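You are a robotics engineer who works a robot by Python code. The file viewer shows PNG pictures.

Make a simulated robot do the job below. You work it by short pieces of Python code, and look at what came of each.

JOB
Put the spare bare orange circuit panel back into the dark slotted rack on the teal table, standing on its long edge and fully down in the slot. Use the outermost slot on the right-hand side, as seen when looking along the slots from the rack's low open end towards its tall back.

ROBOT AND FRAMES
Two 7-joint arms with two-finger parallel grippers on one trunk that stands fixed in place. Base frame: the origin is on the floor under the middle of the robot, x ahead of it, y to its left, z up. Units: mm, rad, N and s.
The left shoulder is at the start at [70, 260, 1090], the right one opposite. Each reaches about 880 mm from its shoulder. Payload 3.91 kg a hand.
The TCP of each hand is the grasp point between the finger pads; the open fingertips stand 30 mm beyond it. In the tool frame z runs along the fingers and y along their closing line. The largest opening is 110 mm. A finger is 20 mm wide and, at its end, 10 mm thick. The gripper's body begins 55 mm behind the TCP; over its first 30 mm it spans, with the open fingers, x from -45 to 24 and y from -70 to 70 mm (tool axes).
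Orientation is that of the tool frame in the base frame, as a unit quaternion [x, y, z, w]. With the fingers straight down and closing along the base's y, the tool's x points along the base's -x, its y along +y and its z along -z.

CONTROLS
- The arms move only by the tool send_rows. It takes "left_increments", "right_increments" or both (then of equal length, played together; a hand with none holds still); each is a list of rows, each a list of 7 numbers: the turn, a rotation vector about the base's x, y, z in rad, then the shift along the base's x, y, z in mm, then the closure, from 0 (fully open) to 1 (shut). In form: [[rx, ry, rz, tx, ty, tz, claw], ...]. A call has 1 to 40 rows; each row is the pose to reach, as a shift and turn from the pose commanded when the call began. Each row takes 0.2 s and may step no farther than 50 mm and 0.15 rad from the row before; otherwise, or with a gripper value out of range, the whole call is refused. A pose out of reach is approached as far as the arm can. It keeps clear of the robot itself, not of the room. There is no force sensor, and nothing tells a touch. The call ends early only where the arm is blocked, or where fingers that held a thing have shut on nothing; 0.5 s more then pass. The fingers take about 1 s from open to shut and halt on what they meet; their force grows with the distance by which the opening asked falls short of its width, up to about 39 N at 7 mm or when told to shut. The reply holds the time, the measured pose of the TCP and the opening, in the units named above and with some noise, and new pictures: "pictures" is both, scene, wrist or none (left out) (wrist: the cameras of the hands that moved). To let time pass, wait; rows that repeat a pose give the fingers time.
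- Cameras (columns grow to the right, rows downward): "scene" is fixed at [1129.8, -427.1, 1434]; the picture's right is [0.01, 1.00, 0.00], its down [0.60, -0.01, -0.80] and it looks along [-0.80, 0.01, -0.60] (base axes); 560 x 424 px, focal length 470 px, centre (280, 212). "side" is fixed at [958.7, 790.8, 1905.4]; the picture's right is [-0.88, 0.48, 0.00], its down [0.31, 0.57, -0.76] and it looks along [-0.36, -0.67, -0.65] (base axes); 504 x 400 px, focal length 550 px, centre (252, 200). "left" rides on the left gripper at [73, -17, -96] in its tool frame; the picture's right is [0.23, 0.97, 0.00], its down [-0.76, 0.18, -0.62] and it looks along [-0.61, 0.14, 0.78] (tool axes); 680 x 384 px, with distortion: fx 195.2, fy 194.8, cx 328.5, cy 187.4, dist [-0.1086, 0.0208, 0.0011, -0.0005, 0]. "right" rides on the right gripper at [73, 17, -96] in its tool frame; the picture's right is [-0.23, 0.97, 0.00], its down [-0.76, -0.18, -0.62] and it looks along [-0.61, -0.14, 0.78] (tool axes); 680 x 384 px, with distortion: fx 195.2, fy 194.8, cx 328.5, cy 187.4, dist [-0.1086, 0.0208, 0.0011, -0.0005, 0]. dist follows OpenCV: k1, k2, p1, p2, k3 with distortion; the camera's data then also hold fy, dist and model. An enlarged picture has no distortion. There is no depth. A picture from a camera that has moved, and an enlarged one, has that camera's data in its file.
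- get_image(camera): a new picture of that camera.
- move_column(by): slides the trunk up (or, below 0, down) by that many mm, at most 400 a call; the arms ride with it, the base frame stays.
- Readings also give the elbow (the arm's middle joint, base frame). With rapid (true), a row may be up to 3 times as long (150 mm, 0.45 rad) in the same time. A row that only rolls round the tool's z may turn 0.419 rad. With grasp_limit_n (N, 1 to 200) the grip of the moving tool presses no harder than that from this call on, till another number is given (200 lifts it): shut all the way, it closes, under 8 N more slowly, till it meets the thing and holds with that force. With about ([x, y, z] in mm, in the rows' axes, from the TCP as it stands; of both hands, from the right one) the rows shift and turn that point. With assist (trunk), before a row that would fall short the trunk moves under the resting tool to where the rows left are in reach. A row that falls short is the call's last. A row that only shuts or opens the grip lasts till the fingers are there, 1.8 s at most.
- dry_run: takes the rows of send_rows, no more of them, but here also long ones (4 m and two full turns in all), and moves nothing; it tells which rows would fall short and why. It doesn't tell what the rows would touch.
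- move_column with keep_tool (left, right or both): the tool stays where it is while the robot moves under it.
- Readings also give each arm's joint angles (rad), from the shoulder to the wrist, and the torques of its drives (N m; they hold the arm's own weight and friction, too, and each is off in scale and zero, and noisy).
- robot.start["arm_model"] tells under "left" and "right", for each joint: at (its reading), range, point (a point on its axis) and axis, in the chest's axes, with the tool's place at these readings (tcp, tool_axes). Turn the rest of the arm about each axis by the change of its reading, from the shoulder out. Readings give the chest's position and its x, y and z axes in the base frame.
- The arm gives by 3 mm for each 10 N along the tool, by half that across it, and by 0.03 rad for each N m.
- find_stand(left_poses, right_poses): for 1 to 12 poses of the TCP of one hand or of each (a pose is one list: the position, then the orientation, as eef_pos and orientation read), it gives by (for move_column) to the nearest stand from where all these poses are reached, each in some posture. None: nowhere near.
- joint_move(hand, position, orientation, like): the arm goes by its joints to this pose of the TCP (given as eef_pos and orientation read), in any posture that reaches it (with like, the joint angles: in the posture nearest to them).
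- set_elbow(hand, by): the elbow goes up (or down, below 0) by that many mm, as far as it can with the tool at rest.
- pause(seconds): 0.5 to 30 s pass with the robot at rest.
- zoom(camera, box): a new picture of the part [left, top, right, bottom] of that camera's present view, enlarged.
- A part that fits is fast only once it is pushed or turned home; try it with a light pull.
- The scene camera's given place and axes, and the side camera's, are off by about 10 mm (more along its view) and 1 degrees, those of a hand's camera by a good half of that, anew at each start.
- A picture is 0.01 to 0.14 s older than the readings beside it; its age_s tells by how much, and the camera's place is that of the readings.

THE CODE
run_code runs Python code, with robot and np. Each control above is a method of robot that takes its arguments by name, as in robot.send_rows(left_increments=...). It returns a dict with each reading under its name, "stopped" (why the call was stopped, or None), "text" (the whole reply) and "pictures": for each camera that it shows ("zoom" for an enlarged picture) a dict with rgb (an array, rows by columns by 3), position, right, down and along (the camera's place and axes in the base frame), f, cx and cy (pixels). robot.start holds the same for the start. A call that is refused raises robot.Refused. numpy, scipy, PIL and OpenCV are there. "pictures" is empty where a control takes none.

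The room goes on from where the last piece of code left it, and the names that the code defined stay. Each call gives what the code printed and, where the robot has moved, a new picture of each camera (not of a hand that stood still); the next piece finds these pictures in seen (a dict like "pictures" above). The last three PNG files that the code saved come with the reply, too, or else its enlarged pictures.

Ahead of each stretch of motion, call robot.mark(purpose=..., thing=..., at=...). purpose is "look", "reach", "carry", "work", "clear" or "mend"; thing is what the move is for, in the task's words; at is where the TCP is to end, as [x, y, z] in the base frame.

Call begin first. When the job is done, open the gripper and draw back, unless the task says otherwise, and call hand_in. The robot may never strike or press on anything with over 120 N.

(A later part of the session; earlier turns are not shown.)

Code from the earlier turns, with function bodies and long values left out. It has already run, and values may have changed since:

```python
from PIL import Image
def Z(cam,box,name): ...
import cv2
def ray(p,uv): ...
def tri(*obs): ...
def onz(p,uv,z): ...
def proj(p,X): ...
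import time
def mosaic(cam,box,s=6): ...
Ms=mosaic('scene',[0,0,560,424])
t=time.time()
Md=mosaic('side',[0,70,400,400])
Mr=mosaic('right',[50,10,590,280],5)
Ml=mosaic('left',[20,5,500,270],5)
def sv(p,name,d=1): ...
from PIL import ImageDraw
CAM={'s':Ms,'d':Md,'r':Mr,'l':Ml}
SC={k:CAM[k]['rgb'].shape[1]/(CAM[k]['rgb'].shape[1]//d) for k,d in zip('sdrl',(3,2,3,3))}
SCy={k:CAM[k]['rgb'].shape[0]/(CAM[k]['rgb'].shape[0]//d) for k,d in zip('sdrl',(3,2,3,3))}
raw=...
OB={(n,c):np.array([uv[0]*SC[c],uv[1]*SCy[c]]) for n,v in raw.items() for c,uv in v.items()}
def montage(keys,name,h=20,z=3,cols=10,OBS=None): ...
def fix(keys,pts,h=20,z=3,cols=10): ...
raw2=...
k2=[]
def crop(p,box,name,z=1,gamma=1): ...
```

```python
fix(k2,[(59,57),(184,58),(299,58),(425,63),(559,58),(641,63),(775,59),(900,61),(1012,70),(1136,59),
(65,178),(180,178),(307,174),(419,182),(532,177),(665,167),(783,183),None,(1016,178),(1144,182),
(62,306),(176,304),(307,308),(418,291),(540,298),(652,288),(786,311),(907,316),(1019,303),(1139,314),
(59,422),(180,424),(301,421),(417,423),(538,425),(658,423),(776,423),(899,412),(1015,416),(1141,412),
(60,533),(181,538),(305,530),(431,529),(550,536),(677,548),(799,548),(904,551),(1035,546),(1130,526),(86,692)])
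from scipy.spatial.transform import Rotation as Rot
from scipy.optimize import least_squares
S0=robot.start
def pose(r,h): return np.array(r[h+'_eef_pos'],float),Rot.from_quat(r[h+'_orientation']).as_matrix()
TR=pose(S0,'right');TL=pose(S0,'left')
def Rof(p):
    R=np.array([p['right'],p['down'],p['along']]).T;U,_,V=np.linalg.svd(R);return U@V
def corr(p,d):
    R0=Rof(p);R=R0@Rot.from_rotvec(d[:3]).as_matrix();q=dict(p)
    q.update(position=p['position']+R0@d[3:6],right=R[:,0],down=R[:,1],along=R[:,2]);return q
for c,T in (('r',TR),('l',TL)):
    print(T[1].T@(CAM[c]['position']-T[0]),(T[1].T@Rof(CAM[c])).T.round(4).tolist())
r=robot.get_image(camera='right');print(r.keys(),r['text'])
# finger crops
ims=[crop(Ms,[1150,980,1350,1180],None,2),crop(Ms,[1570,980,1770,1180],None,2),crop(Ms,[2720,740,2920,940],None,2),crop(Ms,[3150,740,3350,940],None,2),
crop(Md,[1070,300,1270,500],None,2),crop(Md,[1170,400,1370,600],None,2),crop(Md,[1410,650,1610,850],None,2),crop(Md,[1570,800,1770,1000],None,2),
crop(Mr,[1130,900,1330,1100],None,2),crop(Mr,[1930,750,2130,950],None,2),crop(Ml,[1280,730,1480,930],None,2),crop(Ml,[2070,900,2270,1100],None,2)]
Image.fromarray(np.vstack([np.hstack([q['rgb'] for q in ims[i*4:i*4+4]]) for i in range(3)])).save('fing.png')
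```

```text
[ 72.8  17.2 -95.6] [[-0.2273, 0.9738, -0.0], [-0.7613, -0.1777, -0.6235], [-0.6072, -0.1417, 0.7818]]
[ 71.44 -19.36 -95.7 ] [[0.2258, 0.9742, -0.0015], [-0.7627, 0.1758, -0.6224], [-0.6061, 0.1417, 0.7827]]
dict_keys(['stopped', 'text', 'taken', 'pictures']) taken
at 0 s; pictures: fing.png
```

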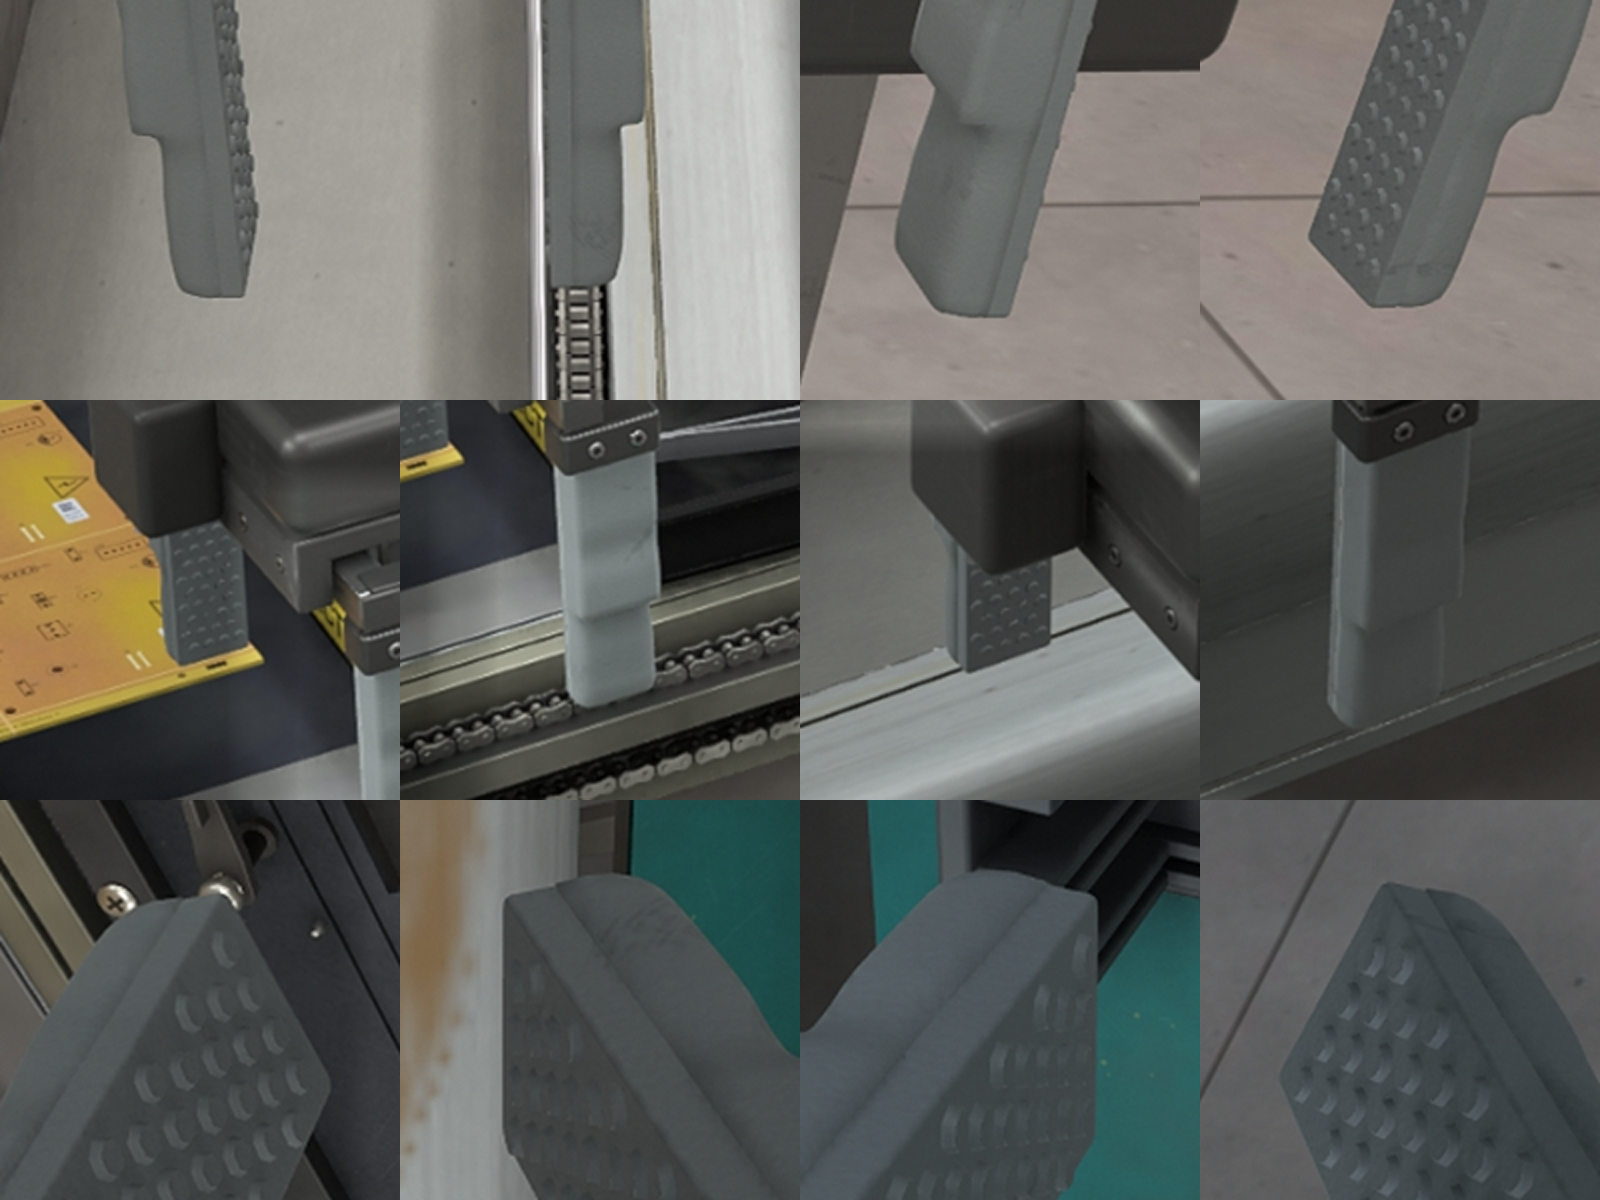

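```python
org=[(1150,980),(1570,980),(2720,740),(3150,740),(1070,300),(1170,400),(1410,650),(1570,800),(1130,900),(1930,750),(1280,730),(2070,900)]
FO=[(0,'s','R',-1,-1,(244,297)),(1,'s','R',-1,1,(554,287)),(2,'s','L',-1,-1,(1009,317)),(3,'s','L',-1,1,(1374,308)),(3,'s','L',1,1,(1308,238)),
(4,'d','R',-1,-1,(179,667)),(4,'d','R',1,-1,(249,646)),(6,'d','L',-1,-1,(969,673)),(6,'d','L',1,-1,(1051,644)),
(8,'r','R',1,-1,(225,893)),(8,'r','R',-1,-1,(333,1085)),(9,'r','R',1,1,(505,892)),(9,'r','R',-1,1,(504,1145)),
(10,'l','L',1,-1,(1097,892)),(10,'l','L',-1,-1,(1097,1138)),(11,'l','L',1,1,(1385,880)),(11,'l','L',-1,1,(1278,1075))]
FO=[(c,h,sx,sy,np.array(org[i])+(np.array(uv)+.5-np.array([i%4*400,i//4*400]))/2) for i,c,h,sx,sy,uv in FO]
OB[('s8','r')]=np.array([1130+113.5/2,900+104.5/2])
names=sorted({n for n,c in OB if n[0] not in 'RL'})
X0=np.array([tri(*[(CAM[c],OB[(n,c)]) for c in 'sdrl' if (n,c) in OB])[0] for n in names])
def unpack(x):
    cams={c:corr(CAM[c],x[6*i:6*i+6]) for i,c in enumerate('sdrl')}
    g=x[24:36];dl=x[36:42];X=dict(zip(names,x[42:].reshape(-1,3)));return cams,g,dl,X
def res(x,verbose=False):
    cams,g,dl,X=unpack(x);r=[]
    ax,y1,y2,zs,hx,hy,hz,fx,fy,fz,ax2,_=g
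    T={'R':TR,'L':(TL[0]+dl[3:],Rot.from_rotvec(dl[:3]).as_matrix()@TL[1])}
    for (n,c),uv in OB.items():
        sg=0.6
        if n[0] in 'RL':
            i=int(n[2])-1
            if n[1]=='g':P=[-ax,[-y2,-y1,y1,y2][i],zs]
            if n[1]=='f':P=[ax2,[-y2,-y1,y1,y2][i],zs];sg=2
            if n[1]=='h':P=[[-hx,hx][i],hy,hz]
            P=T[n[0]][0]+T[n[0]][1]@P
        else:
            P=X[n];sg={'r':2,'t':1,'p':0.8}.get(n[0],0.5)
        e=proj(cams[c],P)-uv;r+=list(e/sg)
        if verbose and np.abs(e).max()>1:print(n,c,e)
    for c,h,sx,sy,uv in FO:
        e=proj(cams[c],T[h][0]+T[h][1]@[sx*fx,sy*fy,fz])-uv;r+=list(e/(1 if c in 'sd' else 2))
        if verbose:print(c,h,sx,sy,e)
    for i,c in enumerate('sdrl'):
        k=1 if c in 'sd' else .55
        r+=list(x[6*i:6*i+3]/(0.012*k))+list(x[6*i+3:6*i+6]/(np.array([8,8,15])*k))
    r+=list(dl[:3]/0.002)+list(dl[3:]/1.0)+[(fx-10)/.5,(fy-55)/.5,(fz-30)/.7,(ax2-ax-.5)/.5,g[11],(hy-70)/3,(hz+48)/10]
    zs_=np.array([X['s%d'%i][2] for i in range(1,9)]);r+=list((zs_-zs_.mean())/.3)
    zs_=np.array([X['p'+i][2] for i in 'ABCD']);r+=list((zs_-zs_.mean())/.5)
    r+=[(X['tA'][2]-X['tB'][2])/.5]
    return np.array(r)
x0=np.r_[np.zeros(24),[15,25,47,-62,5,70,-48,10,55,30,15,0],np.zeros(6),X0.ravel()]
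sol=least_squares(res,x0,loss='soft_l1',x_scale='jac');res(sol.x,True)
cams,g,dl,X=unpack(sol.x);D={c:sol.x[6*i:6*i+6] for i,c in enumerate('sdrl')}
print(sol.cost,len(sol.fun));print({c:(np.degrees(d[:3]),d[3:]) for c,d in D.items()});print(g,dl)
cov=np.linalg.inv(sol.jac.T@sol.jac);sd=np.sqrt(np.diag(cov))
for i,n in enumerate(names):print(n,X[n],sd[42+3*i:45+3*i])
```

```text
pA s [1.73 0.68]
pB d [-2.76 -1.13]
tB s [1.09 0.36]
rA d [ 1.18 -0.01]
rB d [ 1.09 -0.02]
rB l [-2.29  0.14]
rC d [-1.56  0.34]
rC l [-0.45 -1.26]
rD r [-1.9   0.47]
Lg3 s [-82.61   0.61]
b1 d [ -0.33 133.87]
b1 s [-0.21 -2.96]
s R -1 -1 [-0.06  0.41]
s R -1 1 [-1.18  0.39]
s L -1 -1 [0.04 0.32]
s L -1 1 [-0.18 -0.27]
s L 1 1 [ 0.17 -0.86]
d R -1 -1 [-0.17 -0.25]
d R 1 -1 [-0.57 -0.06]
d L -1 -1 [-0.98  0.33]
d L 1 -1 [ 0.14 -0.2 ]
r R 1 -1 [-0.12 -1.33]
r R -1 -1 [-0.5   0.07]
r R 1 1 [-0.77  1.42]
r R -1 1 [-0.34 -4.71]
l L 1 -1 [0.12 0.75]
l L -1 -1 [-1.12  0.05]
l L 1 1 [-0.11  0.08]
l L -1 1 [-0.49  1.29]
449.16359173055196 288
{'s': (array([-0.2 ,  0.19,  0.37]), array([ 2.17,  0.87, 10.52])), 'd': (array([0.33, 0.48, 0.17]), array([ 0.54, -4.45,  0.53])), 'r': (array([-0.07, -0.42, -0.68]), array([ 3.66, -0.65, -4.6 ])), 'l': (array([ 0.28,  0.01, -0.38]), array([ 1.42,  2.74, -5.31]))}
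[ 23.53  25.26  45.98 -64.13   5.48  71.14 -48.32   9.8   55.87  30.08  23.55  -0.  ] [ 0.    0.   -0.   -1.01 -0.06 -1.35]
b1 [ 95.47  41.89 413.18] [1.49 1.73 5.66]
c1 [ 490.7  -637.4   784.11] [0.5  0.49 0.92]
c2 [ 475.19 -537.88  784.1 ] [0.33 0.28 0.84]
c3 [ 490.48 -455.91  769.16] [0.37 0.27 0.87]
c4 [ 599.72 -456.18  769.19] [0.53 0.35 0.88]
c5 [ 709.56 -456.08  769.24] [0.73 0.48 0.93]
c6 [ 725.36 -540.18  783.89] [0.76 0.53 0.94]
c7 [ 605.52 -639.13  769.33] [0.57 0.52 0.9 ]
pA [ 331.86 -694.99  828.38] [0.48 0.74 0.9 ]
pB [ 331.7  -864.05  828.56] [0.65 1.01 0.88]
pC [ 566.85 -863.97  828.66] [0.7  0.96 0.89]
pD [ 567.09 -695.53  828.64] [0.63 0.64 0.92]
rA [405.07  30.84 603.04] [1.17 1.46 2.1 ]
rB [643.7   31.04 604.19] [1.21 1.35 1.49]
rC [ 404.8  -231.36  728.03] [0.63 0.7  1.1 ]
rD [ 644.2  -231.21  728.3 ] [0.9  0.86 1.2 ]
s1 [ 455.16 -640.05  769.2 ] [0.41 0.47 0.88]
s2 [ 455.12 -450.94  769.15] [0.34 0.25 0.85]
s3 [ 494.59 -422.94  768.36] [0.39 0.28 0.86]
s4 [ 705.64 -422.51  768.46] [0.73 0.49 0.92]
s5 [ 744.03 -449.05  769.12] [0.8  0.53 0.93]
s6 [ 744.14 -640.05  769.45] [0.82 0.64 0.97]
s7 [ 706.65 -665.98  768.64] [0.76 0.65 0.94]
s8 [ 494.49 -666.18  768.53] [0.45 0.52 0.88]
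tA [ 311.51 -297.74  599.2 ] [0.68 0.59 1.21]
tB [312.23 121.99 599.15] [1.11 1.43 1.25]
at 0 s; pictures: none, as the robot has not moved
```

```python
OB[('Lg4','s')]=OB.pop(('Lg3','s'));del OB[('b1','s')],OB[('b1','d')],OB[('pB','d')]
FO=[f for f in FO if not(f[0]=='r' and f[2]==-1 and f[3]==1)]
names=[n for n in names if n!='b1']
x0=np.r_[sol.x[:42],np.array([X[n] for n in names]).ravel()]
sol=least_squares(res,x0,loss='soft_l1',x_scale='jac')
cams,g,dl,X=unpack(sol.x);D={c:sol.x[6*i:6*i+6] for i,c in enumerate('sdrl')}
print(sol.cost,len(sol.fun));print({c:(np.degrees(d[:3]),d[3:]) for c,d in D.items()});print(g,dl)
cov=np.linalg.inv(sol.jac.T@sol.jac);sd=np.sqrt(np.diag(cov))
for i,n in enumerate(names):print(n,X[n],sd[42+3*i:45+3*i])
a1=crop(cams['d'],[1560,1540,1780,1720],'a1',5,0.7)
a2=crop(cams['l'],[1310,230,2010,560],'a2',2,0.7)
a3=crop(cams['d'],[1360,1080,1540,1340],'a3',4,0.7)
```

```text
31.878804525359882 280
{'s': (array([-0.28,  0.21,  0.38]), array([ 1.91, -0.32, 10.28])), 'd': (array([0.32, 0.51, 0.16]), array([-0.35, -4.62,  0.23])), 'r': (array([-0.06, -0.43, -0.67]), array([ 3.69, -0.6 , -4.43])), 'l': (array([ 0.28, -0.  , -0.35]), array([ 1.44,  2.88, -5.09]))}
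[ 23.23  25.2   45.92 -64.05   5.49  70.85 -48.15   9.75  55.85  30.09  23.48  -0.  ] [-0.   -0.   -0.   -0.88 -0.06 -1.28]
c1 [ 490.66 -637.5   783.91] [0.5  0.49 0.92]
c2 [ 475.22 -537.92  783.95] [0.33 0.29 0.84]
c3 [ 490.54 -455.93  769.05] [0.37 0.28 0.87]
c4 [ 599.77 -456.24  769.07] [0.52 0.36 0.88]
c5 [ 709.61 -456.18  769.13] [0.73 0.48 0.92]
c6 [ 725.36 -540.34  783.77] [0.76 0.53 0.93]
c7 [ 605.51 -639.27  769.18] [0.57 0.52 0.9 ]
pA [ 331.89 -695.03  828.22] [0.47 0.72 0.89]
pB [ 331.73 -864.14  828.46] [0.64 1.   0.88]
pC [ 566.81 -864.14  828.55] [0.7  0.96 0.89]
pD [ 567.01 -695.71  828.53] [0.63 0.64 0.92]
rA [405.32  30.95 603.16] [1.15 1.44 2.08]
rB [644.15  31.23 604.16] [1.19 1.34 1.5 ]
rC [ 404.98 -231.31  727.83] [0.63 0.7  1.1 ]
rD [ 644.38 -231.16  728.18] [0.9  0.84 1.2 ]
s1 [ 455.21 -640.12  769.04] [0.4  0.48 0.88]
s2 [ 455.2  -450.96  769.  ] [0.34 0.25 0.85]
s3 [ 494.68 -422.96  768.23] [0.39 0.29 0.86]
s4 [ 705.7  -422.59  768.35] [0.73 0.49 0.92]
s5 [ 744.09 -449.15  769.01] [0.8  0.53 0.93]
s6 [ 744.11 -640.33  769.25] [0.82 0.65 0.97]
s7 [ 706.62 -666.23  768.46] [0.76 0.65 0.94]
s8 [ 494.51 -666.27  768.37] [0.45 0.52 0.89]
tA [ 311.62 -297.63  598.8 ] [0.67 0.6  1.23]
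tB [312.55 122.18 598.81] [1.1  1.42 1.25]
at 0 s; pictures: a1.png, a2.png, a3.png
```

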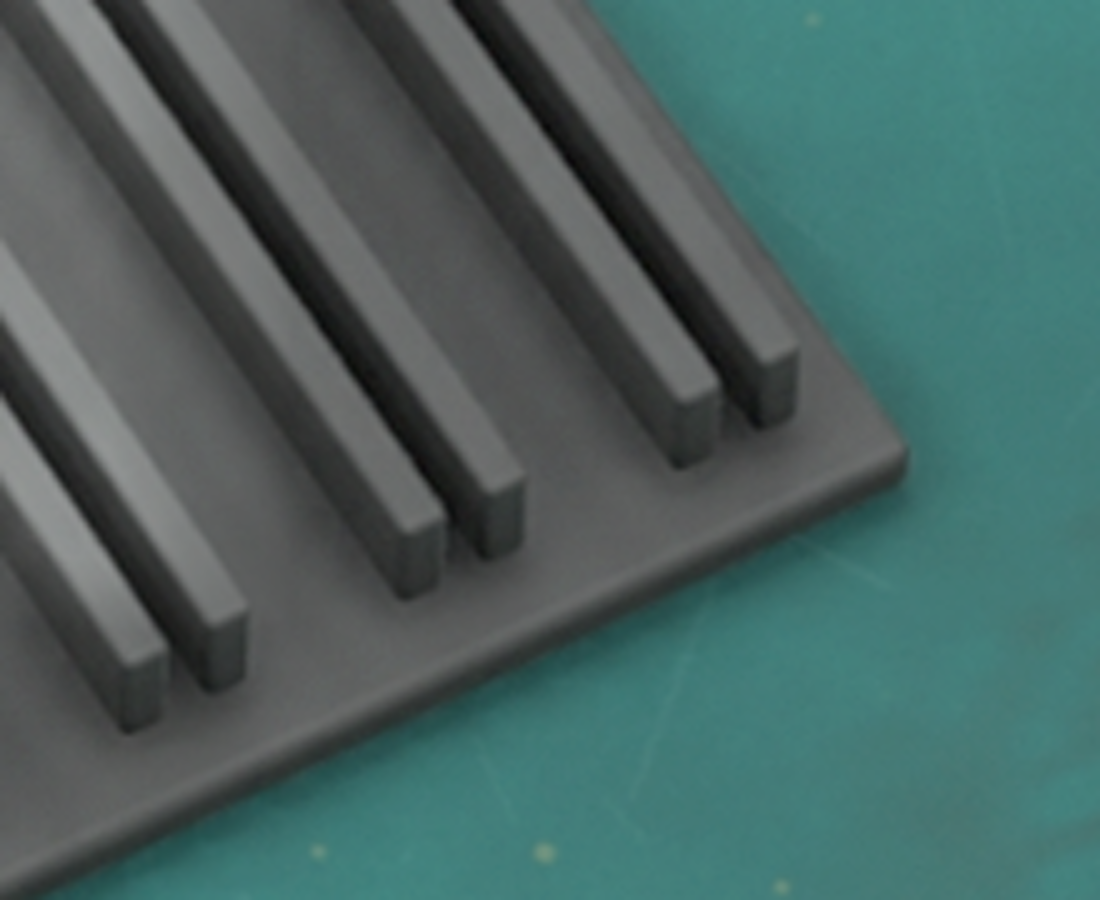

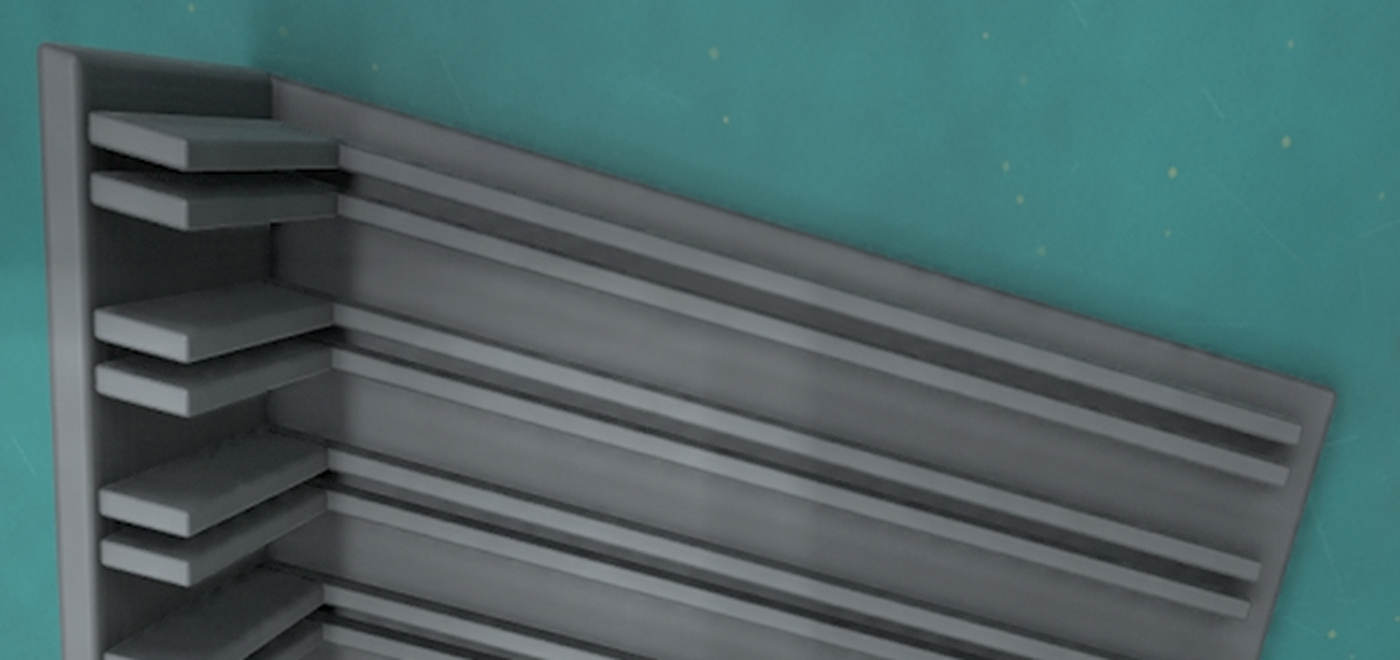

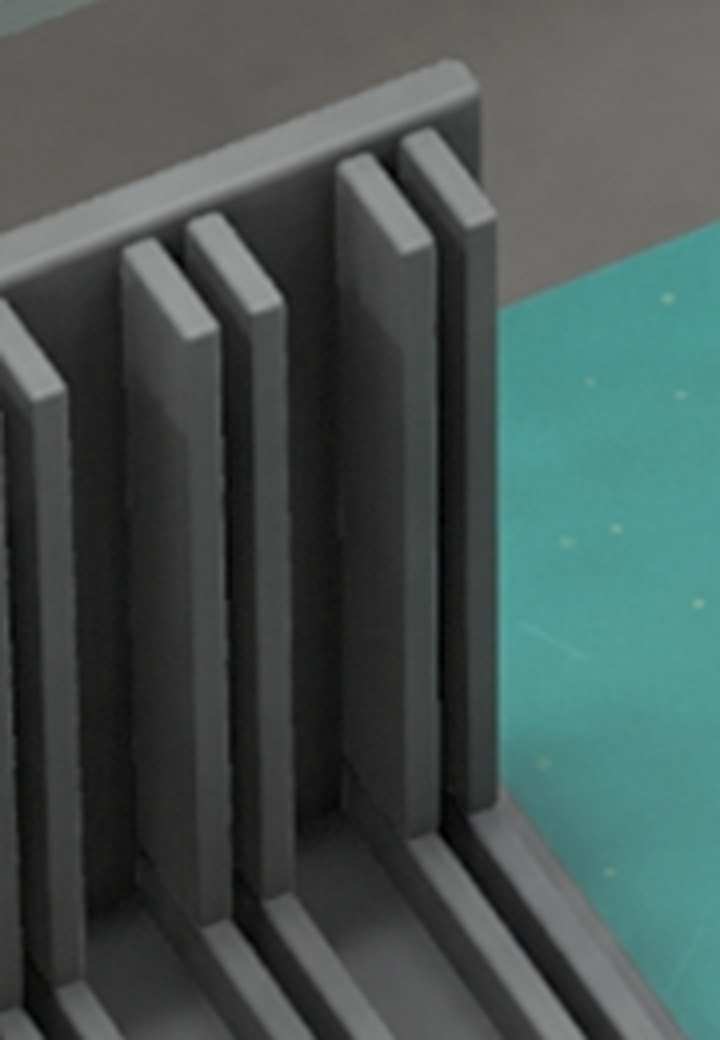

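```python
print('rail ends')
for u,v in [((801,347),(1301,427)),((760,367),(1297,445)),((722,385),(1289,469)),((681,405),(1284,487)),((527,477),(1261,564)),((405,535),(1246,618))]:
    print(tri((a1,u),(a2,v)))
print('upright tops')
for u,v in [((499,215),(188,138)),((467,230),(188,170)),((436,243),(188,200)),((404,258),(189,230))]:
    print(tri((a3,u),(a2,v)))
print('upright roots')
for u,v in [((431,126),(89,110)),((398,140),(90,142)),((367,151),(91,172)),((335,166),(92,203))]:
    print(tri((a3,u),(a2,v)))
print('upright foot')
for u,v in [((499,803),(339,144)),((468,817),(339,169)),((438,832),(337,193)),((408,845),(336,216))]:
    print(tri((a3,u),(a2,v)))
def onplane(p,uv,n,d):
    o,r=ray(p,uv);n=np.array(n,float);return o+r*(d-n@o)/(n@r)
print('floor',onplane(a1,(681,470),[0,1,0],23))
b1=crop(cams['d'],[700,260,1400,760],'b1',2,0.6)
b2=crop(cams['s'],[0,1180,1100,1900],'b2',1,0.7)
b3=crop(cams['r'],[300,100,1400,1200],'b3',1,0.6)
```

```text
rail ends
(array([413.77,  23.29, 615.91]), array([0.17, 0.17]))
(array([417.87,  23.4 , 615.67]), array([0.24, 0.24]))
(array([422.63,  23.37, 616.07]), array([0.25, 0.25]))
(array([426.77,  23.34, 615.7 ]), array([0.03, 0.03]))
(array([443.76,  23.26, 615.96]), array([0.14, 0.14]))
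(array([456.53,  23.28, 615.64]), array([0.27, 0.27]))
upright tops
(array([ 412.97, -206.18,  726.64]), array([0.27, 0.27]))
(array([ 417.61, -206.19,  726.39]), array([0.13, 0.13]))
(array([ 422.06, -206.16,  726.4 ]), array([0.07, 0.07]))
(array([ 426.6 , -206.09,  726.11]), array([0.06, 0.06]))
upright roots
(array([ 413.06, -223.52,  726.74]), array([0.29, 0.29]))
(array([ 417.71, -223.58,  726.53]), array([0.28, 0.28]))
(array([ 422.12, -223.47,  726.86]), array([0.31, 0.31]))
(array([ 426.72, -223.49,  726.53]), array([0.21, 0.21]))
upright foot
(array([ 413.37, -206.1 ,  618.2 ]), array([0.13, 0.13]))
(array([ 417.93, -205.98,  618.11]), array([0.18, 0.18]))
(array([ 422.35, -206.29,  617.44]), array([0.01, 0.01]))
(array([ 426.69, -206.39,  617.23]), array([0., 0.]))
floor [426.08  23.   604.65]
at 0 s; pictures: b1.png, b2.png, b3.png
```

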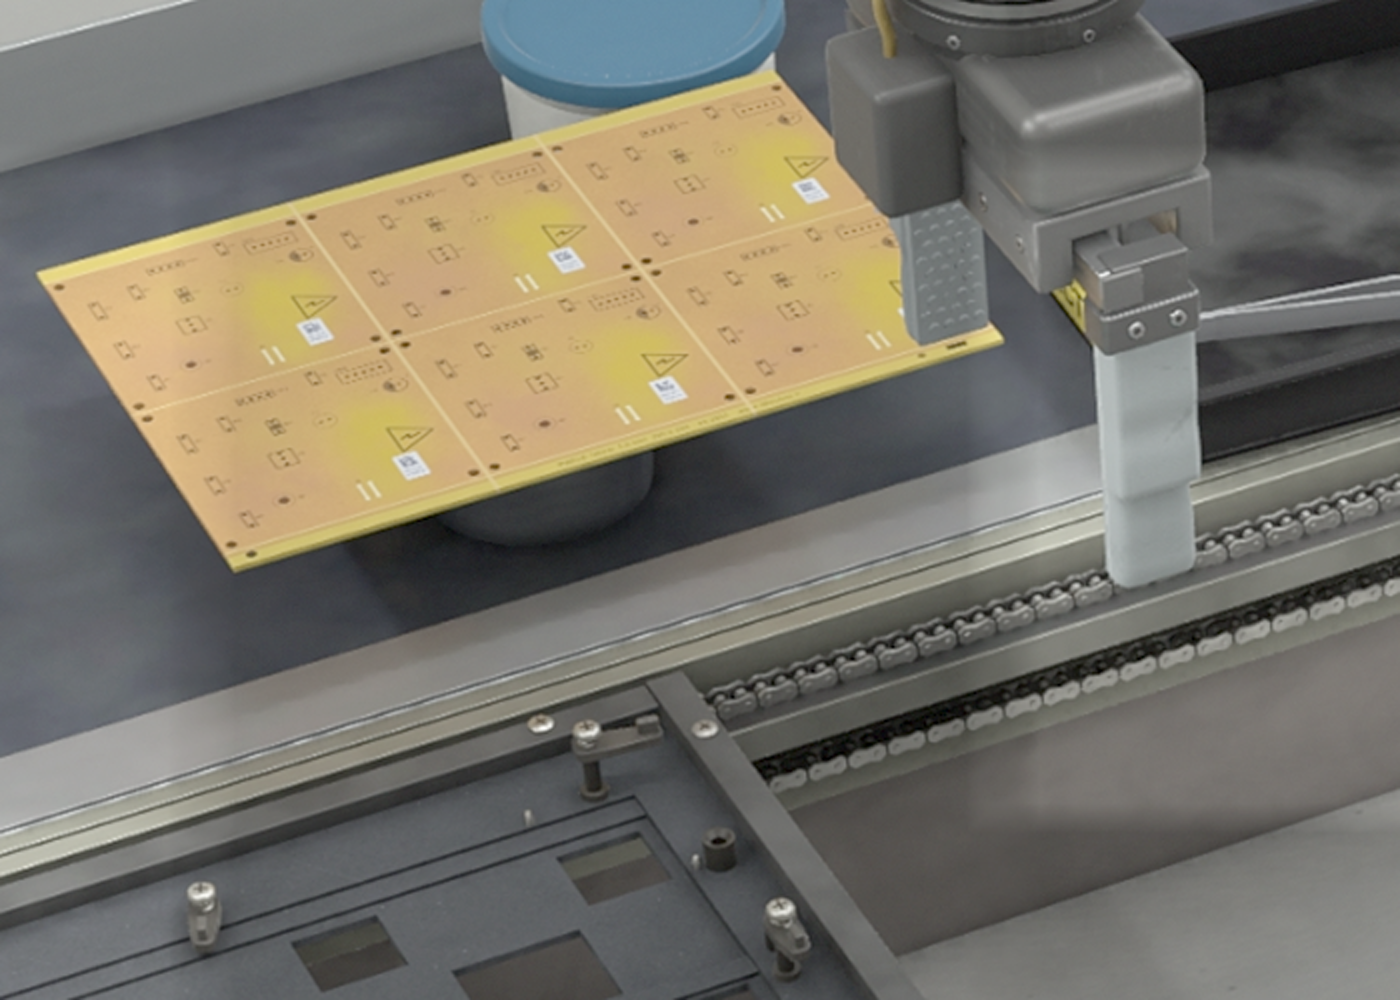

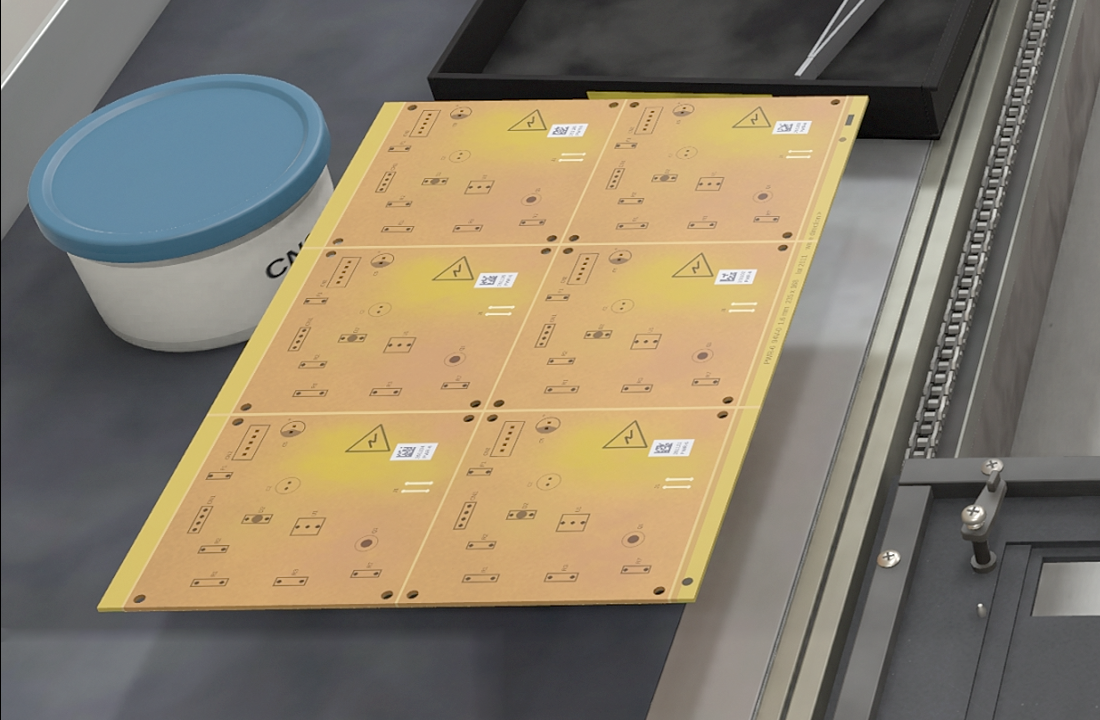

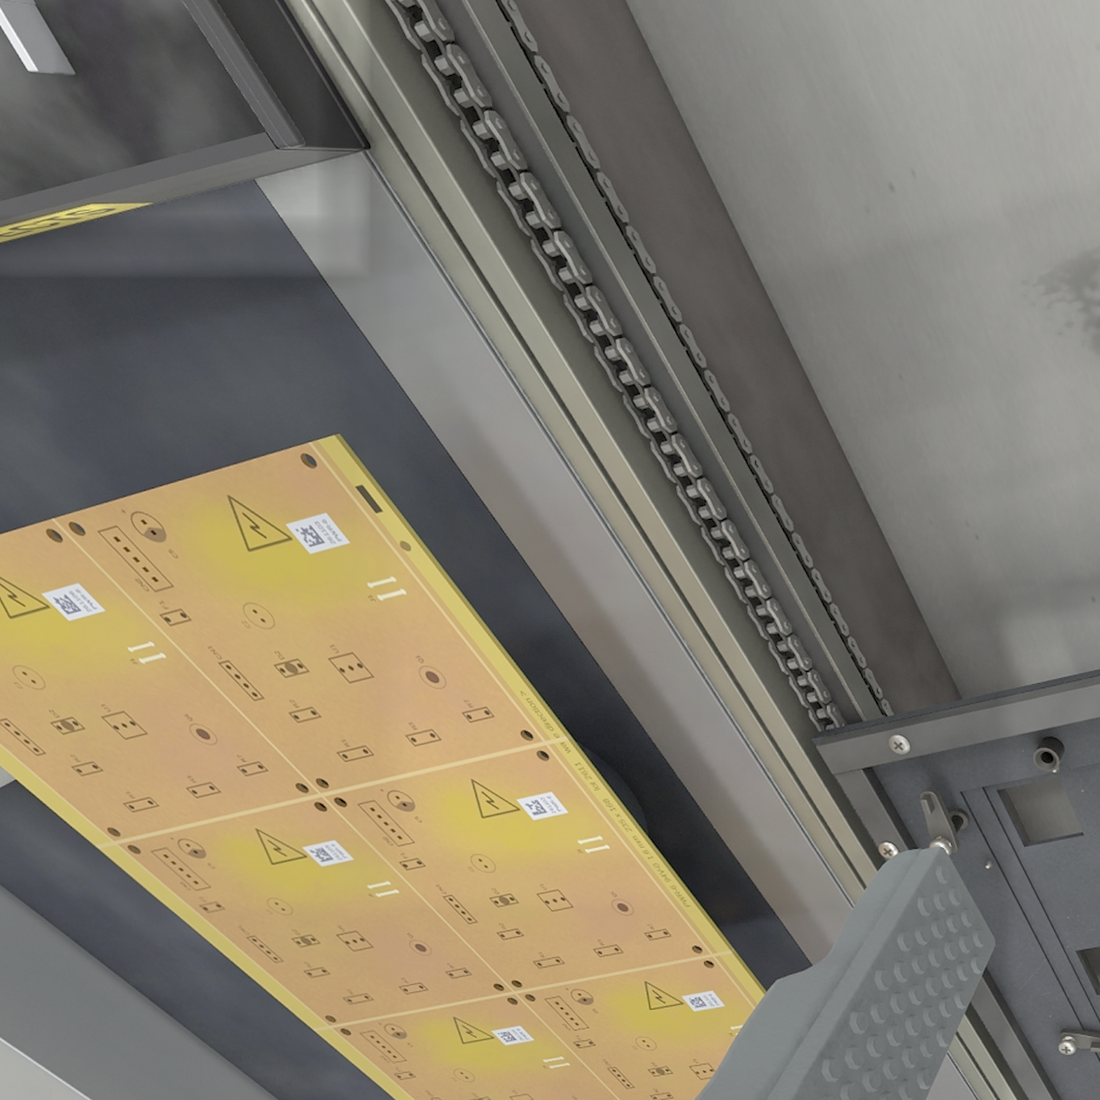

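```python
print('tray foot',tri((b2,(940,137)),(b3,(370,148))))
print('pallet corner',tri((b2,(903,458)),(b3,(813,737)),(b1,(676,672))))
print('lever tip',tri((b2,(995,475)),(b3,(927,795)),(b1,(648,718))))
zb=tri((b2,(940,137)),(b3,(370,148)))[0][2]
pts=np.array([onz(b1,u,zb) for u in [(440,520),(470,538),(520,546),(570,541),(620,523),(648,497)]]+[onz(b3,u,zb) for u in [(590,745),(622,778),(645,822)]])
print(pts)
A=np.c_[2*pts[:,:2],np.ones(len(pts))];c=np.linalg.lstsq(A,(pts[:,:2]**2).sum(1),rcond=None)[0];print('tub',c[:2],np.sqrt(c[2]+c[:2]@c[:2]))
print('blue lid',[onz(b2,u,826.5) for u in [(30,180),(328,135)]],[onz(b2,u,zb) for u in [(110,335),(190,351),(245,342)]])
# lines along x: intersect in the y-z plane
def yz(*obs):
    A=[];b=[]
    for p,uv in obs:
        o,d=ray(p,uv);n=np.array([d[2],-d[1]]);A.append(n);b.append(n@o[1:])
    return np.linalg.lstsq(np.array(A),np.array(b),rcond=None)[0]
print('far rail top edge',yz((b1,(900,600)),(b3,(600,420)),(b2,(918,300))))
print('rail body',[onplane(cams['s'],np.array(u)*3,[1,0,0],413.5+23)-TR[0] for u in [(411,299),(546,298),(411,276),(411,262)]])
AM=S0['arm_model']
def fk(h,q,chest=np.array([0.,0,1090.])):
    m=AM[h];R=np.eye(3);t=np.zeros(3);P=[];Ax=[]
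    for i in range(7):
        p=np.array(m['point'][i]);a=np.array(m['axis'][i]);a=a/np.linalg.norm(a)
        P.append(R@p+t+chest);Ax.append(R@a)
        Ri=Rot.from_rotvec(a*(q[i]-m['at'][i])).as_matrix();t=t+R@(p-Ri@p);R=R@Ri
    return R@np.array(m['tcp'])+t+chest,R@np.array(m['tool_axes']).T,np.array(P),np.array(Ax)
r=robot.dry_run(right_increments=[[-np.pi/2,0,0,3,-165,-130,.7],[-np.pi/2,0,0,3,-215,-153,.7]]);print(r)
```

```text
tray foot (array([ 278.97, -690.39,  768.13]), array([0.03, 0.03]))
pallet corner (array([ 448.55, -671.57,  765.17]), array([0.91, 1.73, 2.26]))
lever tip (array([ 471.67, -634.66,  780.51]), array([0.26, 2.  , 2.11]))
[[ 483.56 -772.3   768.13]
 [ 479.16 -759.48  768.13]
 [ 467.76 -748.6   768.13]
 [ 453.92 -743.84  768.13]
 [ 437.51 -745.17  768.13]
 [ 425.12 -753.46  768.13]
 [ 431.52 -747.07  768.13]
 [ 445.31 -744.57  768.13]
 [ 463.14 -748.27  768.13]]
tub [ 448.79 -779.35] 35.63408776137484
blue lid [array([ 369.84, -970.94,  826.5 ]), array([ 347.38, -878.75,  826.5 ])] [array([ 383.68, -958.  ,  768.13]), array([ 392.57, -926.88,  768.13]), array([ 388.38, -909.63,  768.13])]
far rail top edge [-683.93  756.69]
rail body [array([ 23.  , -57.55,  56.75]), array([23.  , 54.43, 56.11]), array([ 23.  , -55.43,  78.15]), array([ 23.  , -54.17,  90.83])]
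{'stopped': None, 'text': 'right hand would fall short: row 1, 2 (row 1: joint 2, 5 at its end (1 is at the shoulder); short by 75.0 mm and 0.593 rad; another posture of the arm reaches the last pose; with assist the robot looks for a place from which the rows are in reach)', 'right hand would fall short': 'row 1, 2 (row 1: joint 2, 5 at its end (1 is at the shoulder); short by 75.0 mm and 0.593 rad; another posture of the arm reaches the last pose; with assist the robot looks for a place from which the rows are in reach)', 'pictures': {}}
at 0 s; pictures: scene, side
```

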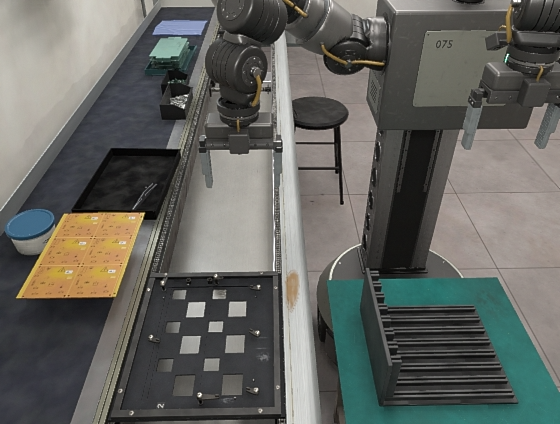

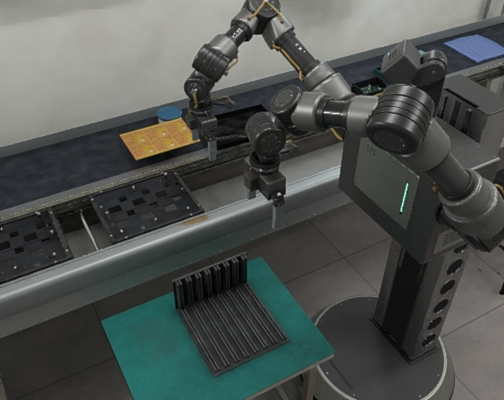

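```python
lo,hi=np.array(AM['right']['range']).T
def jac(h,q,chest):
    p,R,P,A=fk(h,q,chest);return p,R,P,np.vstack([np.cross(A,p-P).T,A.T*200])
def ik(h,pos,Rt,q0,chest=np.array([0.,0,1090.]),it=80):
    q=np.array(q0,float)
    for _ in range(it):
        p,R,P,J=jac(h,q,chest);e=np.r_[pos-p,200*Rot.from_matrix(Rt@R.T).as_rotvec()]
        if np.linalg.norm(e)<.05:break
        free=np.ones(7,bool)
        for k in range(3):
            Jf=J*free;dq=Jf.T@np.linalg.solve(Jf@Jf.T+np.eye(6)*(1+0.02*e@e),e)
            b=((q>=hi-1e-6)&(dq>0))|((q<=lo+1e-6)&(dq<0))
            if not b.any():break
            free&=~b
        q=np.clip(q+dq*min(1,.4/max(np.abs(dq).max(),1e-9)),lo,hi)
    return q,np.linalg.norm(e)
def Rxz(x,z):
    x=np.array(x,float);z=np.array(z,float);return np.array([x,np.cross(z,x),z]).T
rng=np.random.default_rng(0)
def sols(pos,Rt,n=60,ch=1090.):
    out=[];c=np.array([0,0,ch])
    for _ in range(n):
        q,e=ik('right',np.array(pos,float),Rt,rng.uniform(lo,hi),c,50)
        if e<.1 and all(np.abs(q-o).max()>.25 for o in out):out.append(q)
    out.sort(key=lambda q:(q[5]>0,q[2]))
    for q in out:print('  ',q,'elbow',fk('right',q,c)[2][3].round(),'margin %.2f'%np.minimum(q-lo,hi-q).min())
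    return out
for nm,pos,Rt in [('start',TR[0],TR[1]),('grasp cam -x',[418,-698,827.6],Rxz([-1,0,0],[0,-1,0])),('grasp cam +x',[418,-698,827.6],Rxz([1,0,0],[0,-1,0])),
   ('rack cam -y',[420,-134,770],Rxz([0,-1,0],[0,0,-1])),('rack cam +y',[420,-72,770],Rxz([0,1,0],[0,0,-1]))]:
    print(nm);sols(pos,Rt)
```

```text
start
   [ 2.66  1.02 -2.56  1.99 -1.39  0.45  2.31] elbow [ 191. -574. 1265.] margin 0.00
   [-0.32  2.57 -0.13  2.04 -0.6   0.58  2.45] elbow [ 197. -469. 1380.] margin 0.00
   [-0.32  2.37  0.12  2.02 -0.94  0.53  2.38] elbow [ 186. -522. 1339.] margin 0.20
   [-0.41  2.19  0.41  2.   -1.25  0.48  2.33] elbow [ 187. -560. 1290.] margin 0.21
   [-0.54  2.08  0.69  1.98 -1.46  0.43  2.3 ] elbow [ 195. -580. 1251.] margin 0.00
   [ 2.01 -0.14  1.55  1.98  1.47  0.43  2.85] elbow [ 413. -238. 1251.] margin 0.00
   [ 2.36 -0.07  2.04  2.02  0.87  0.54  2.75] elbow [ 347. -260. 1349.] margin 0.25
   [2.58 0.08 2.38 2.04 0.39 0.59 2.66] elbow [ 288. -313. 1396.] margin 0.19
grasp cam -x
   [ 0.28  0.36  0.12  1.55  1.44 -0.36 -1.83] elbow [ 198. -397.  760.] margin 0.02
   [ 0.38  0.1   0.53  1.63  1.05 -0.12 -2.  ] elbow [ 232. -312.  751.] margin 0.42
   [ 1.45  0.06  2.55  1.64 -0.98 -0.1  -2.97] elbow [ 441. -300. 1020.] margin 0.02
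   [ 0.59 -0.13  1.01  1.69  0.56  0.04 -2.23] elbow [ 295. -235.  786.] margin 0.27
   [ 0.81 -0.22  1.38  1.7   0.18  0.09 -2.41] elbow [ 346. -206.  835.] margin 0.18
grasp cam +x
   [ 0.28  0.36  0.12  1.55  1.44 -0.36  1.31] elbow [ 198. -396.  760.] margin 0.03
   [ 0.44  0.    0.7   1.65  0.87 -0.05  1.07] elbow [ 253. -280.  758.] margin 0.40
   [ 1.44  0.04  2.52  1.64 -0.95 -0.08  0.19] elbow [ 441. -294. 1016.] margin 0.04
   [ 0.63 -0.16  1.08  1.69  0.49  0.05  0.88] elbow [ 305. -227.  794.] margin 0.24
   [ 0.87 -0.23  1.48  1.71  0.08  0.09  0.69] elbow [ 359. -204.  851.] margin 0.17
   [ 1.13 -0.2   1.91  1.7  -0.33  0.08  0.48] elbow [ 406. -214.  920.] margin 0.20
rack cam -y
   [ 2.02  0.07 -2.51  2.12 -0.59 -0.    1.82] elbow [ 422. -266. 1231.] margin 0.05
   [ 1.81  0.26 -2.15  2.1  -1.01 -0.05  1.76] elbow [ 436. -332. 1161.] margin 0.41
   [ 1.53  0.36 -1.73  2.08 -1.44 -0.11  1.71] elbow [ 434. -364. 1071.] margin 0.03
rack cam +y
   [ 1.54  0.19 -1.73  1.97 -1.43 -0.09 -1.37] elbow [ 447. -301. 1073.] margin 0.04
   [ 2.07 -0.16 -2.57  2.03 -0.43  0.08 -1.17] elbow [ 407. -181. 1246.] margin 0.00
   [ 1.86  0.06 -2.21  2.01 -0.89  0.02 -1.27] elbow [ 438. -256. 1182.] margin 0.36
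at 0 s; pictures: none, as the robot has not moved
```

```python
for ch in (1240.,1340.,1420.):
  print('=====',ch)
  for nm,pos,Rt in [('grasp cam -x',[418,-698,827.6],Rxz([-1,0,0],[0,-1,0])),
   ('above rack cam -y',[420,-134,905],Rxz([0,-1,0],[0,0,-1])),('rack cam -y',[420,-134,770],Rxz([0,-1,0],[0,0,-1])),('rack cam +y',[420,-72,770],Rxz([0,1,0],[0,0,-1]))]:
    print(nm);sols(pos,Rt,40,ch)
```

```text
===== 1240.0
grasp cam -x
   [ 0.75  0.82 -2.03  0.95  1.34 -1.89 -0.17] elbow [ 250. -519. 1029.] margin 0.12
   [ 0.78  0.94 -1.91  1.17  0.77 -1.86  0.32] elbow [ 237. -547. 1057.] margin 0.15
   [ 0.75  0.98 -1.75  1.24  0.39 -1.84  0.6 ] elbow [ 227. -556. 1063.] margin 0.17
   [ 0.7   0.99 -1.56  1.26 -0.02 -1.84  0.89] elbow [ 220. -560. 1062.] margin 0.17
   [ 0.65  0.98 -1.4   1.24 -0.37 -1.84  1.13] elbow [ 218. -557. 1056.] margin 0.17
   [ 0.3   0.37 -0.13  0.9   1.43 -0.37 -1.15] elbow [ 204. -394.  911.] margin 0.04
   [ 0.34  0.14  0.48  1.07  1.09  0.1  -1.47] elbow [ 219. -326.  897.] margin 0.38
   [ 0.48 -0.05  1.01  1.21  0.6   0.36 -1.84] elbow [ 258. -267.  911.] margin 0.35
   [ 0.7  -0.13  1.57  1.26  0.    0.44 -2.27] elbow [ 314. -241.  950.] margin 0.27
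   [ 0.82 -0.11  1.86  1.24 -0.32  0.42 -2.5 ] elbow [ 342. -249.  976.] margin 0.29
above rack cam -y
   [ 1.89  0.16 -2.36  2.09 -0.78 -0.05  1.78] elbow [ 435. -298. 1338.] margin 0.21
   [ 1.68  0.3  -2.01  2.07 -1.16 -0.1   1.72] elbow [ 439. -346. 1268.] margin 0.31
   [ 1.47  0.36 -1.7   2.05 -1.47 -0.16  1.69] elbow [ 433. -365. 1200.] margin 0.00
rack cam -y
   [ 1.59  0.08 -2.51  1.83 -0.64 -0.19  1.65] elbow [ 449. -272. 1224.] margin 0.05
   [ 1.33  0.3  -2.    1.79 -1.12 -0.33  1.46] elbow [ 426. -345. 1138.] margin 0.34
   [ 1.16  0.35 -1.72  1.75 -1.35 -0.43  1.38] elbow [ 403. -361. 1089.] margin 0.12
   [ 0.23  0.13 -0.69  1.83  0.62 -2.   -1.48] elbow [ 178. -290.  877.] margin 0.01
   [ 0.1  -0.06 -0.32  1.85 -0.05 -1.97 -1.2 ] elbow [ 139. -230.  868.] margin 0.04
   [ 0.09 -0.25  0.    1.83 -0.64 -2.   -0.96] elbow [ 134. -166.  878.] margin 0.01
rack cam +y
   [ 1.63 -0.13 -2.57  1.75 -0.57 -0.1  -1.35] elbow [ 444. -195. 1235.] margin 0.00
   [ 1.36  0.12 -2.05  1.7  -1.09 -0.27 -1.58] elbow [ 437. -278. 1146.] margin 0.37
   [ 1.14  0.19 -1.69  1.64 -1.4  -0.44 -1.7 ] elbow [ 411. -302. 1079.] margin 0.07
   [ 0.33  0.08 -0.91  1.73  0.81 -2.    1.69] elbow [ 212. -265.  888.] margin 0.00
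   [ 0.13 -0.17 -0.33  1.77 -0.3  -1.96  2.2 ] elbow [ 147. -188.  875.] margin 0.05
   [ 0.12 -0.3  -0.11  1.74 -0.74 -2.    2.41] elbow [ 143. -146.  886.] margin 0.01
===== 1340.0
grasp cam -x
   [ 0.7   0.38 -1.93  0.08 -0.83 -1.11  1.79] elbow [ 293. -375. 1056.] margin 0.05
   [ 0.71  0.55 -1.72  0.42 -0.76 -1.38  1.69] elbow [ 288. -431. 1080.] margin 0.38
   [ 0.5   0.38 -1.2   0.07  0.82 -1.1   0.17] elbow [ 253. -373. 1028.] margin 0.03
   [ 0.61  0.23  1.03  0.28  0.83  0.83 -1.36] elbow [ 290. -373. 1053.] margin 0.25
   [ 0.56  0.1   1.24  0.62  0.47  0.78 -1.74] elbow [ 275. -328. 1028.] margin 0.51
   [ 0.58  0.07  1.49  0.7   0.11  0.8  -2.07] elbow [ 279. -315. 1028.] margin 0.47
   [ 0.62  0.07  1.7   0.69 -0.19  0.8  -2.33] elbow [ 284. -317. 1032.] margin 0.47
   [ 0.64  0.11  1.94  0.6  -0.52  0.78 -2.64] elbow [ 283. -331. 1034.] margin 0.37
above rack cam -y
   [ 1.7   0.06 -2.54  1.92 -0.61 -0.15  1.71] elbow [ 449. -265. 1364.] margin 0.03
   [ 1.41  0.31 -2.    1.87 -1.16 -0.29  1.54] elbow [ 432. -347. 1268.] margin 0.31
   [ 1.2   0.36 -1.66  1.84 -1.44 -0.39  1.47] elbow [ 409. -364. 1206.] margin 0.02
rack cam -y
   [ 1.27  0.15 -2.35  1.52 -0.74 -0.26  1.38] elbow [ 424. -294. 1209.] margin 0.22
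   [ 0.8   0.32 -1.41  1.41 -1.3  -0.69  0.93] elbow [ 337. -352. 1087.] margin 0.16
   [ 0.65  0.29 -1.11  1.37 -1.44 -0.86  0.8 ] elbow [ 305. -343. 1054.] margin 0.03
   [ 0.23 -0.04 -0.68  1.38  1.41 -1.68 -2.32] elbow [ 179. -224.  978.] margin 0.05
   [ 0.18 -0.02 -0.64  1.46  1.13 -1.67 -2.06] elbow [ 163. -234.  973.] margin 0.34
   [ 0.08 -0.02 -0.42  1.57  0.25 -1.65 -1.4 ] elbow [ 130. -242.  966.] margin 0.35
   [ 0.21 -0.11  0.    1.37 -1.44 -1.68 -0.11] elbow [ 179. -218.  979.] margin 0.02
rack cam +y
   [ 1.35 -0.11 -2.57  1.45 -0.59 -0.12 -1.52] elbow [ 429. -201. 1232.] margin 0.00
   [ 1.22  0.03 -2.24  1.41 -0.85 -0.25 -1.73] elbow [ 419. -248. 1192.] margin 0.32
   [ 0.97  0.16 -1.73  1.34 -1.17 -0.52 -2.02] elbow [ 379. -289. 1122.] margin 0.30
   [ 0.67  0.15 -1.13  1.26 -1.43 -0.9  -2.31] elbow [ 316. -288. 1052.] margin 0.03
   [ 0.25 -0.18 -0.69  1.27  1.41 -1.59  0.87] elbow [ 184. -172.  989.] margin 0.06
   [ 0.18 -0.09 -0.68  1.42  0.83 -1.64  1.43] elbow [ 162. -208.  976.] margin 0.31
   [ 0.23 -0.11 -0.24  1.34 -1.17 -1.63  3.  ] elbow [ 185. -210.  982.] margin 0.00
===== 1420.0
grasp cam -x
above rack cam -y
   [ 1.48  0.07 -2.53  1.71 -0.62 -0.2   1.58] elbow [ 445. -268. 1362.] margin 0.04
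   [ 1.    0.35 -1.6   1.61 -1.35 -0.55  1.21] elbow [ 377. -360. 1221.] margin 0.11
   [ 0.4   0.18 -1.07  1.59  1.44 -2.01 -1.97] elbow [ 229. -303. 1078.] margin 0.00
   [ 0.28  0.14 -0.86  1.66  1.09 -1.91 -1.8 ] elbow [ 192. -291. 1062.] margin 0.10
   [ 0.11  0.02 -0.45  1.73  0.25 -1.83 -1.36] elbow [ 138. -253. 1047.] margin 0.18
   [ 0.07 -0.09 -0.22  1.73 -0.28 -1.83 -1.08] elbow [ 127. -219. 1047.] margin 0.17
   [ 0.19 -0.39  0.38  1.59 -1.44 -2.01 -0.48] elbow [ 165. -126. 1078.] margin 0.00
rack cam -y
   [ 1.15  0.01 -2.57  1.23 -0.52 -0.13  1.37] elbow [ 404. -248. 1241.] margin 0.00
   [ 0.84  0.24 -1.75  1.14 -0.93 -0.49  0.81] elbow [ 346. -320. 1166.] margin 0.54
   [ 0.58  0.25 -1.17  1.11 -1.04 -0.83  0.41] elbow [ 285. -326. 1114.] margin 0.42
   [ 0.37  0.18 -0.72  1.13 -0.98 -1.11  0.01] elbow [ 229. -308. 1079.] margin 0.48
   [ 0.23  0.09 -0.46  1.19 -0.73 -1.29 -0.43] elbow [ 183. -281. 1058.] margin 0.49
   [ 0.16  0.04 -0.38  1.24 -0.46 -1.36 -0.75] elbow [ 159. -263. 1051.] margin 0.44
   [ 0.1  -0.1  -0.33  1.26  0.31 -1.37 -1.54] elbow [ 136. -213. 1049.] margin 0.30
   [ 0.12 -0.21 -0.24  1.2   0.71 -1.3  -1.99] elbow [ 142. -174. 1057.] margin 0.19
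   [ 0.17 -0.36 -0.01  1.13  0.96 -1.14 -2.42] elbow [ 160. -127. 1076.] margin 0.04
rack cam +y
   [ 1.12 -0.12 -2.55  1.12 -0.58 -0.08 -1.7 ] elbow [ 394. -197. 1233.] margin 0.02
   [ 0.59  0.11 -1.17  0.99 -1.02 -0.87 -2.73] elbow [ 291. -272. 1112.] margin 0.27
   [ 0.46  0.08 -0.89  1.02 -0.95 -1.07 -3.  ] elbow [ 256. -267. 1090.] margin 0.00
   [ 0.34  0.04 -0.66  1.08 -0.77 -1.23  2.94] elbow [ 218. -255. 1070.] margin 0.06
   [ 0.18 -0.07 -0.49  1.17 -0.1  -1.36  2.17] elbow [ 163. -219. 1054.] margin 0.33
   [ 0.15 -0.16 -0.45  1.16  0.34 -1.35  1.71] elbow [ 152. -188. 1056.] margin 0.25
   [ 0.15 -0.25 -0.37  1.11  0.66 -1.28  1.34] elbow [ 153. -155. 1065.] margin 0.15
   [ 0.17 -0.33 -0.25  1.06  0.83 -1.19  1.09] elbow [ 158. -128. 1075.] margin 0.07
at 0 s; pictures: none, as the robot has not moved
```

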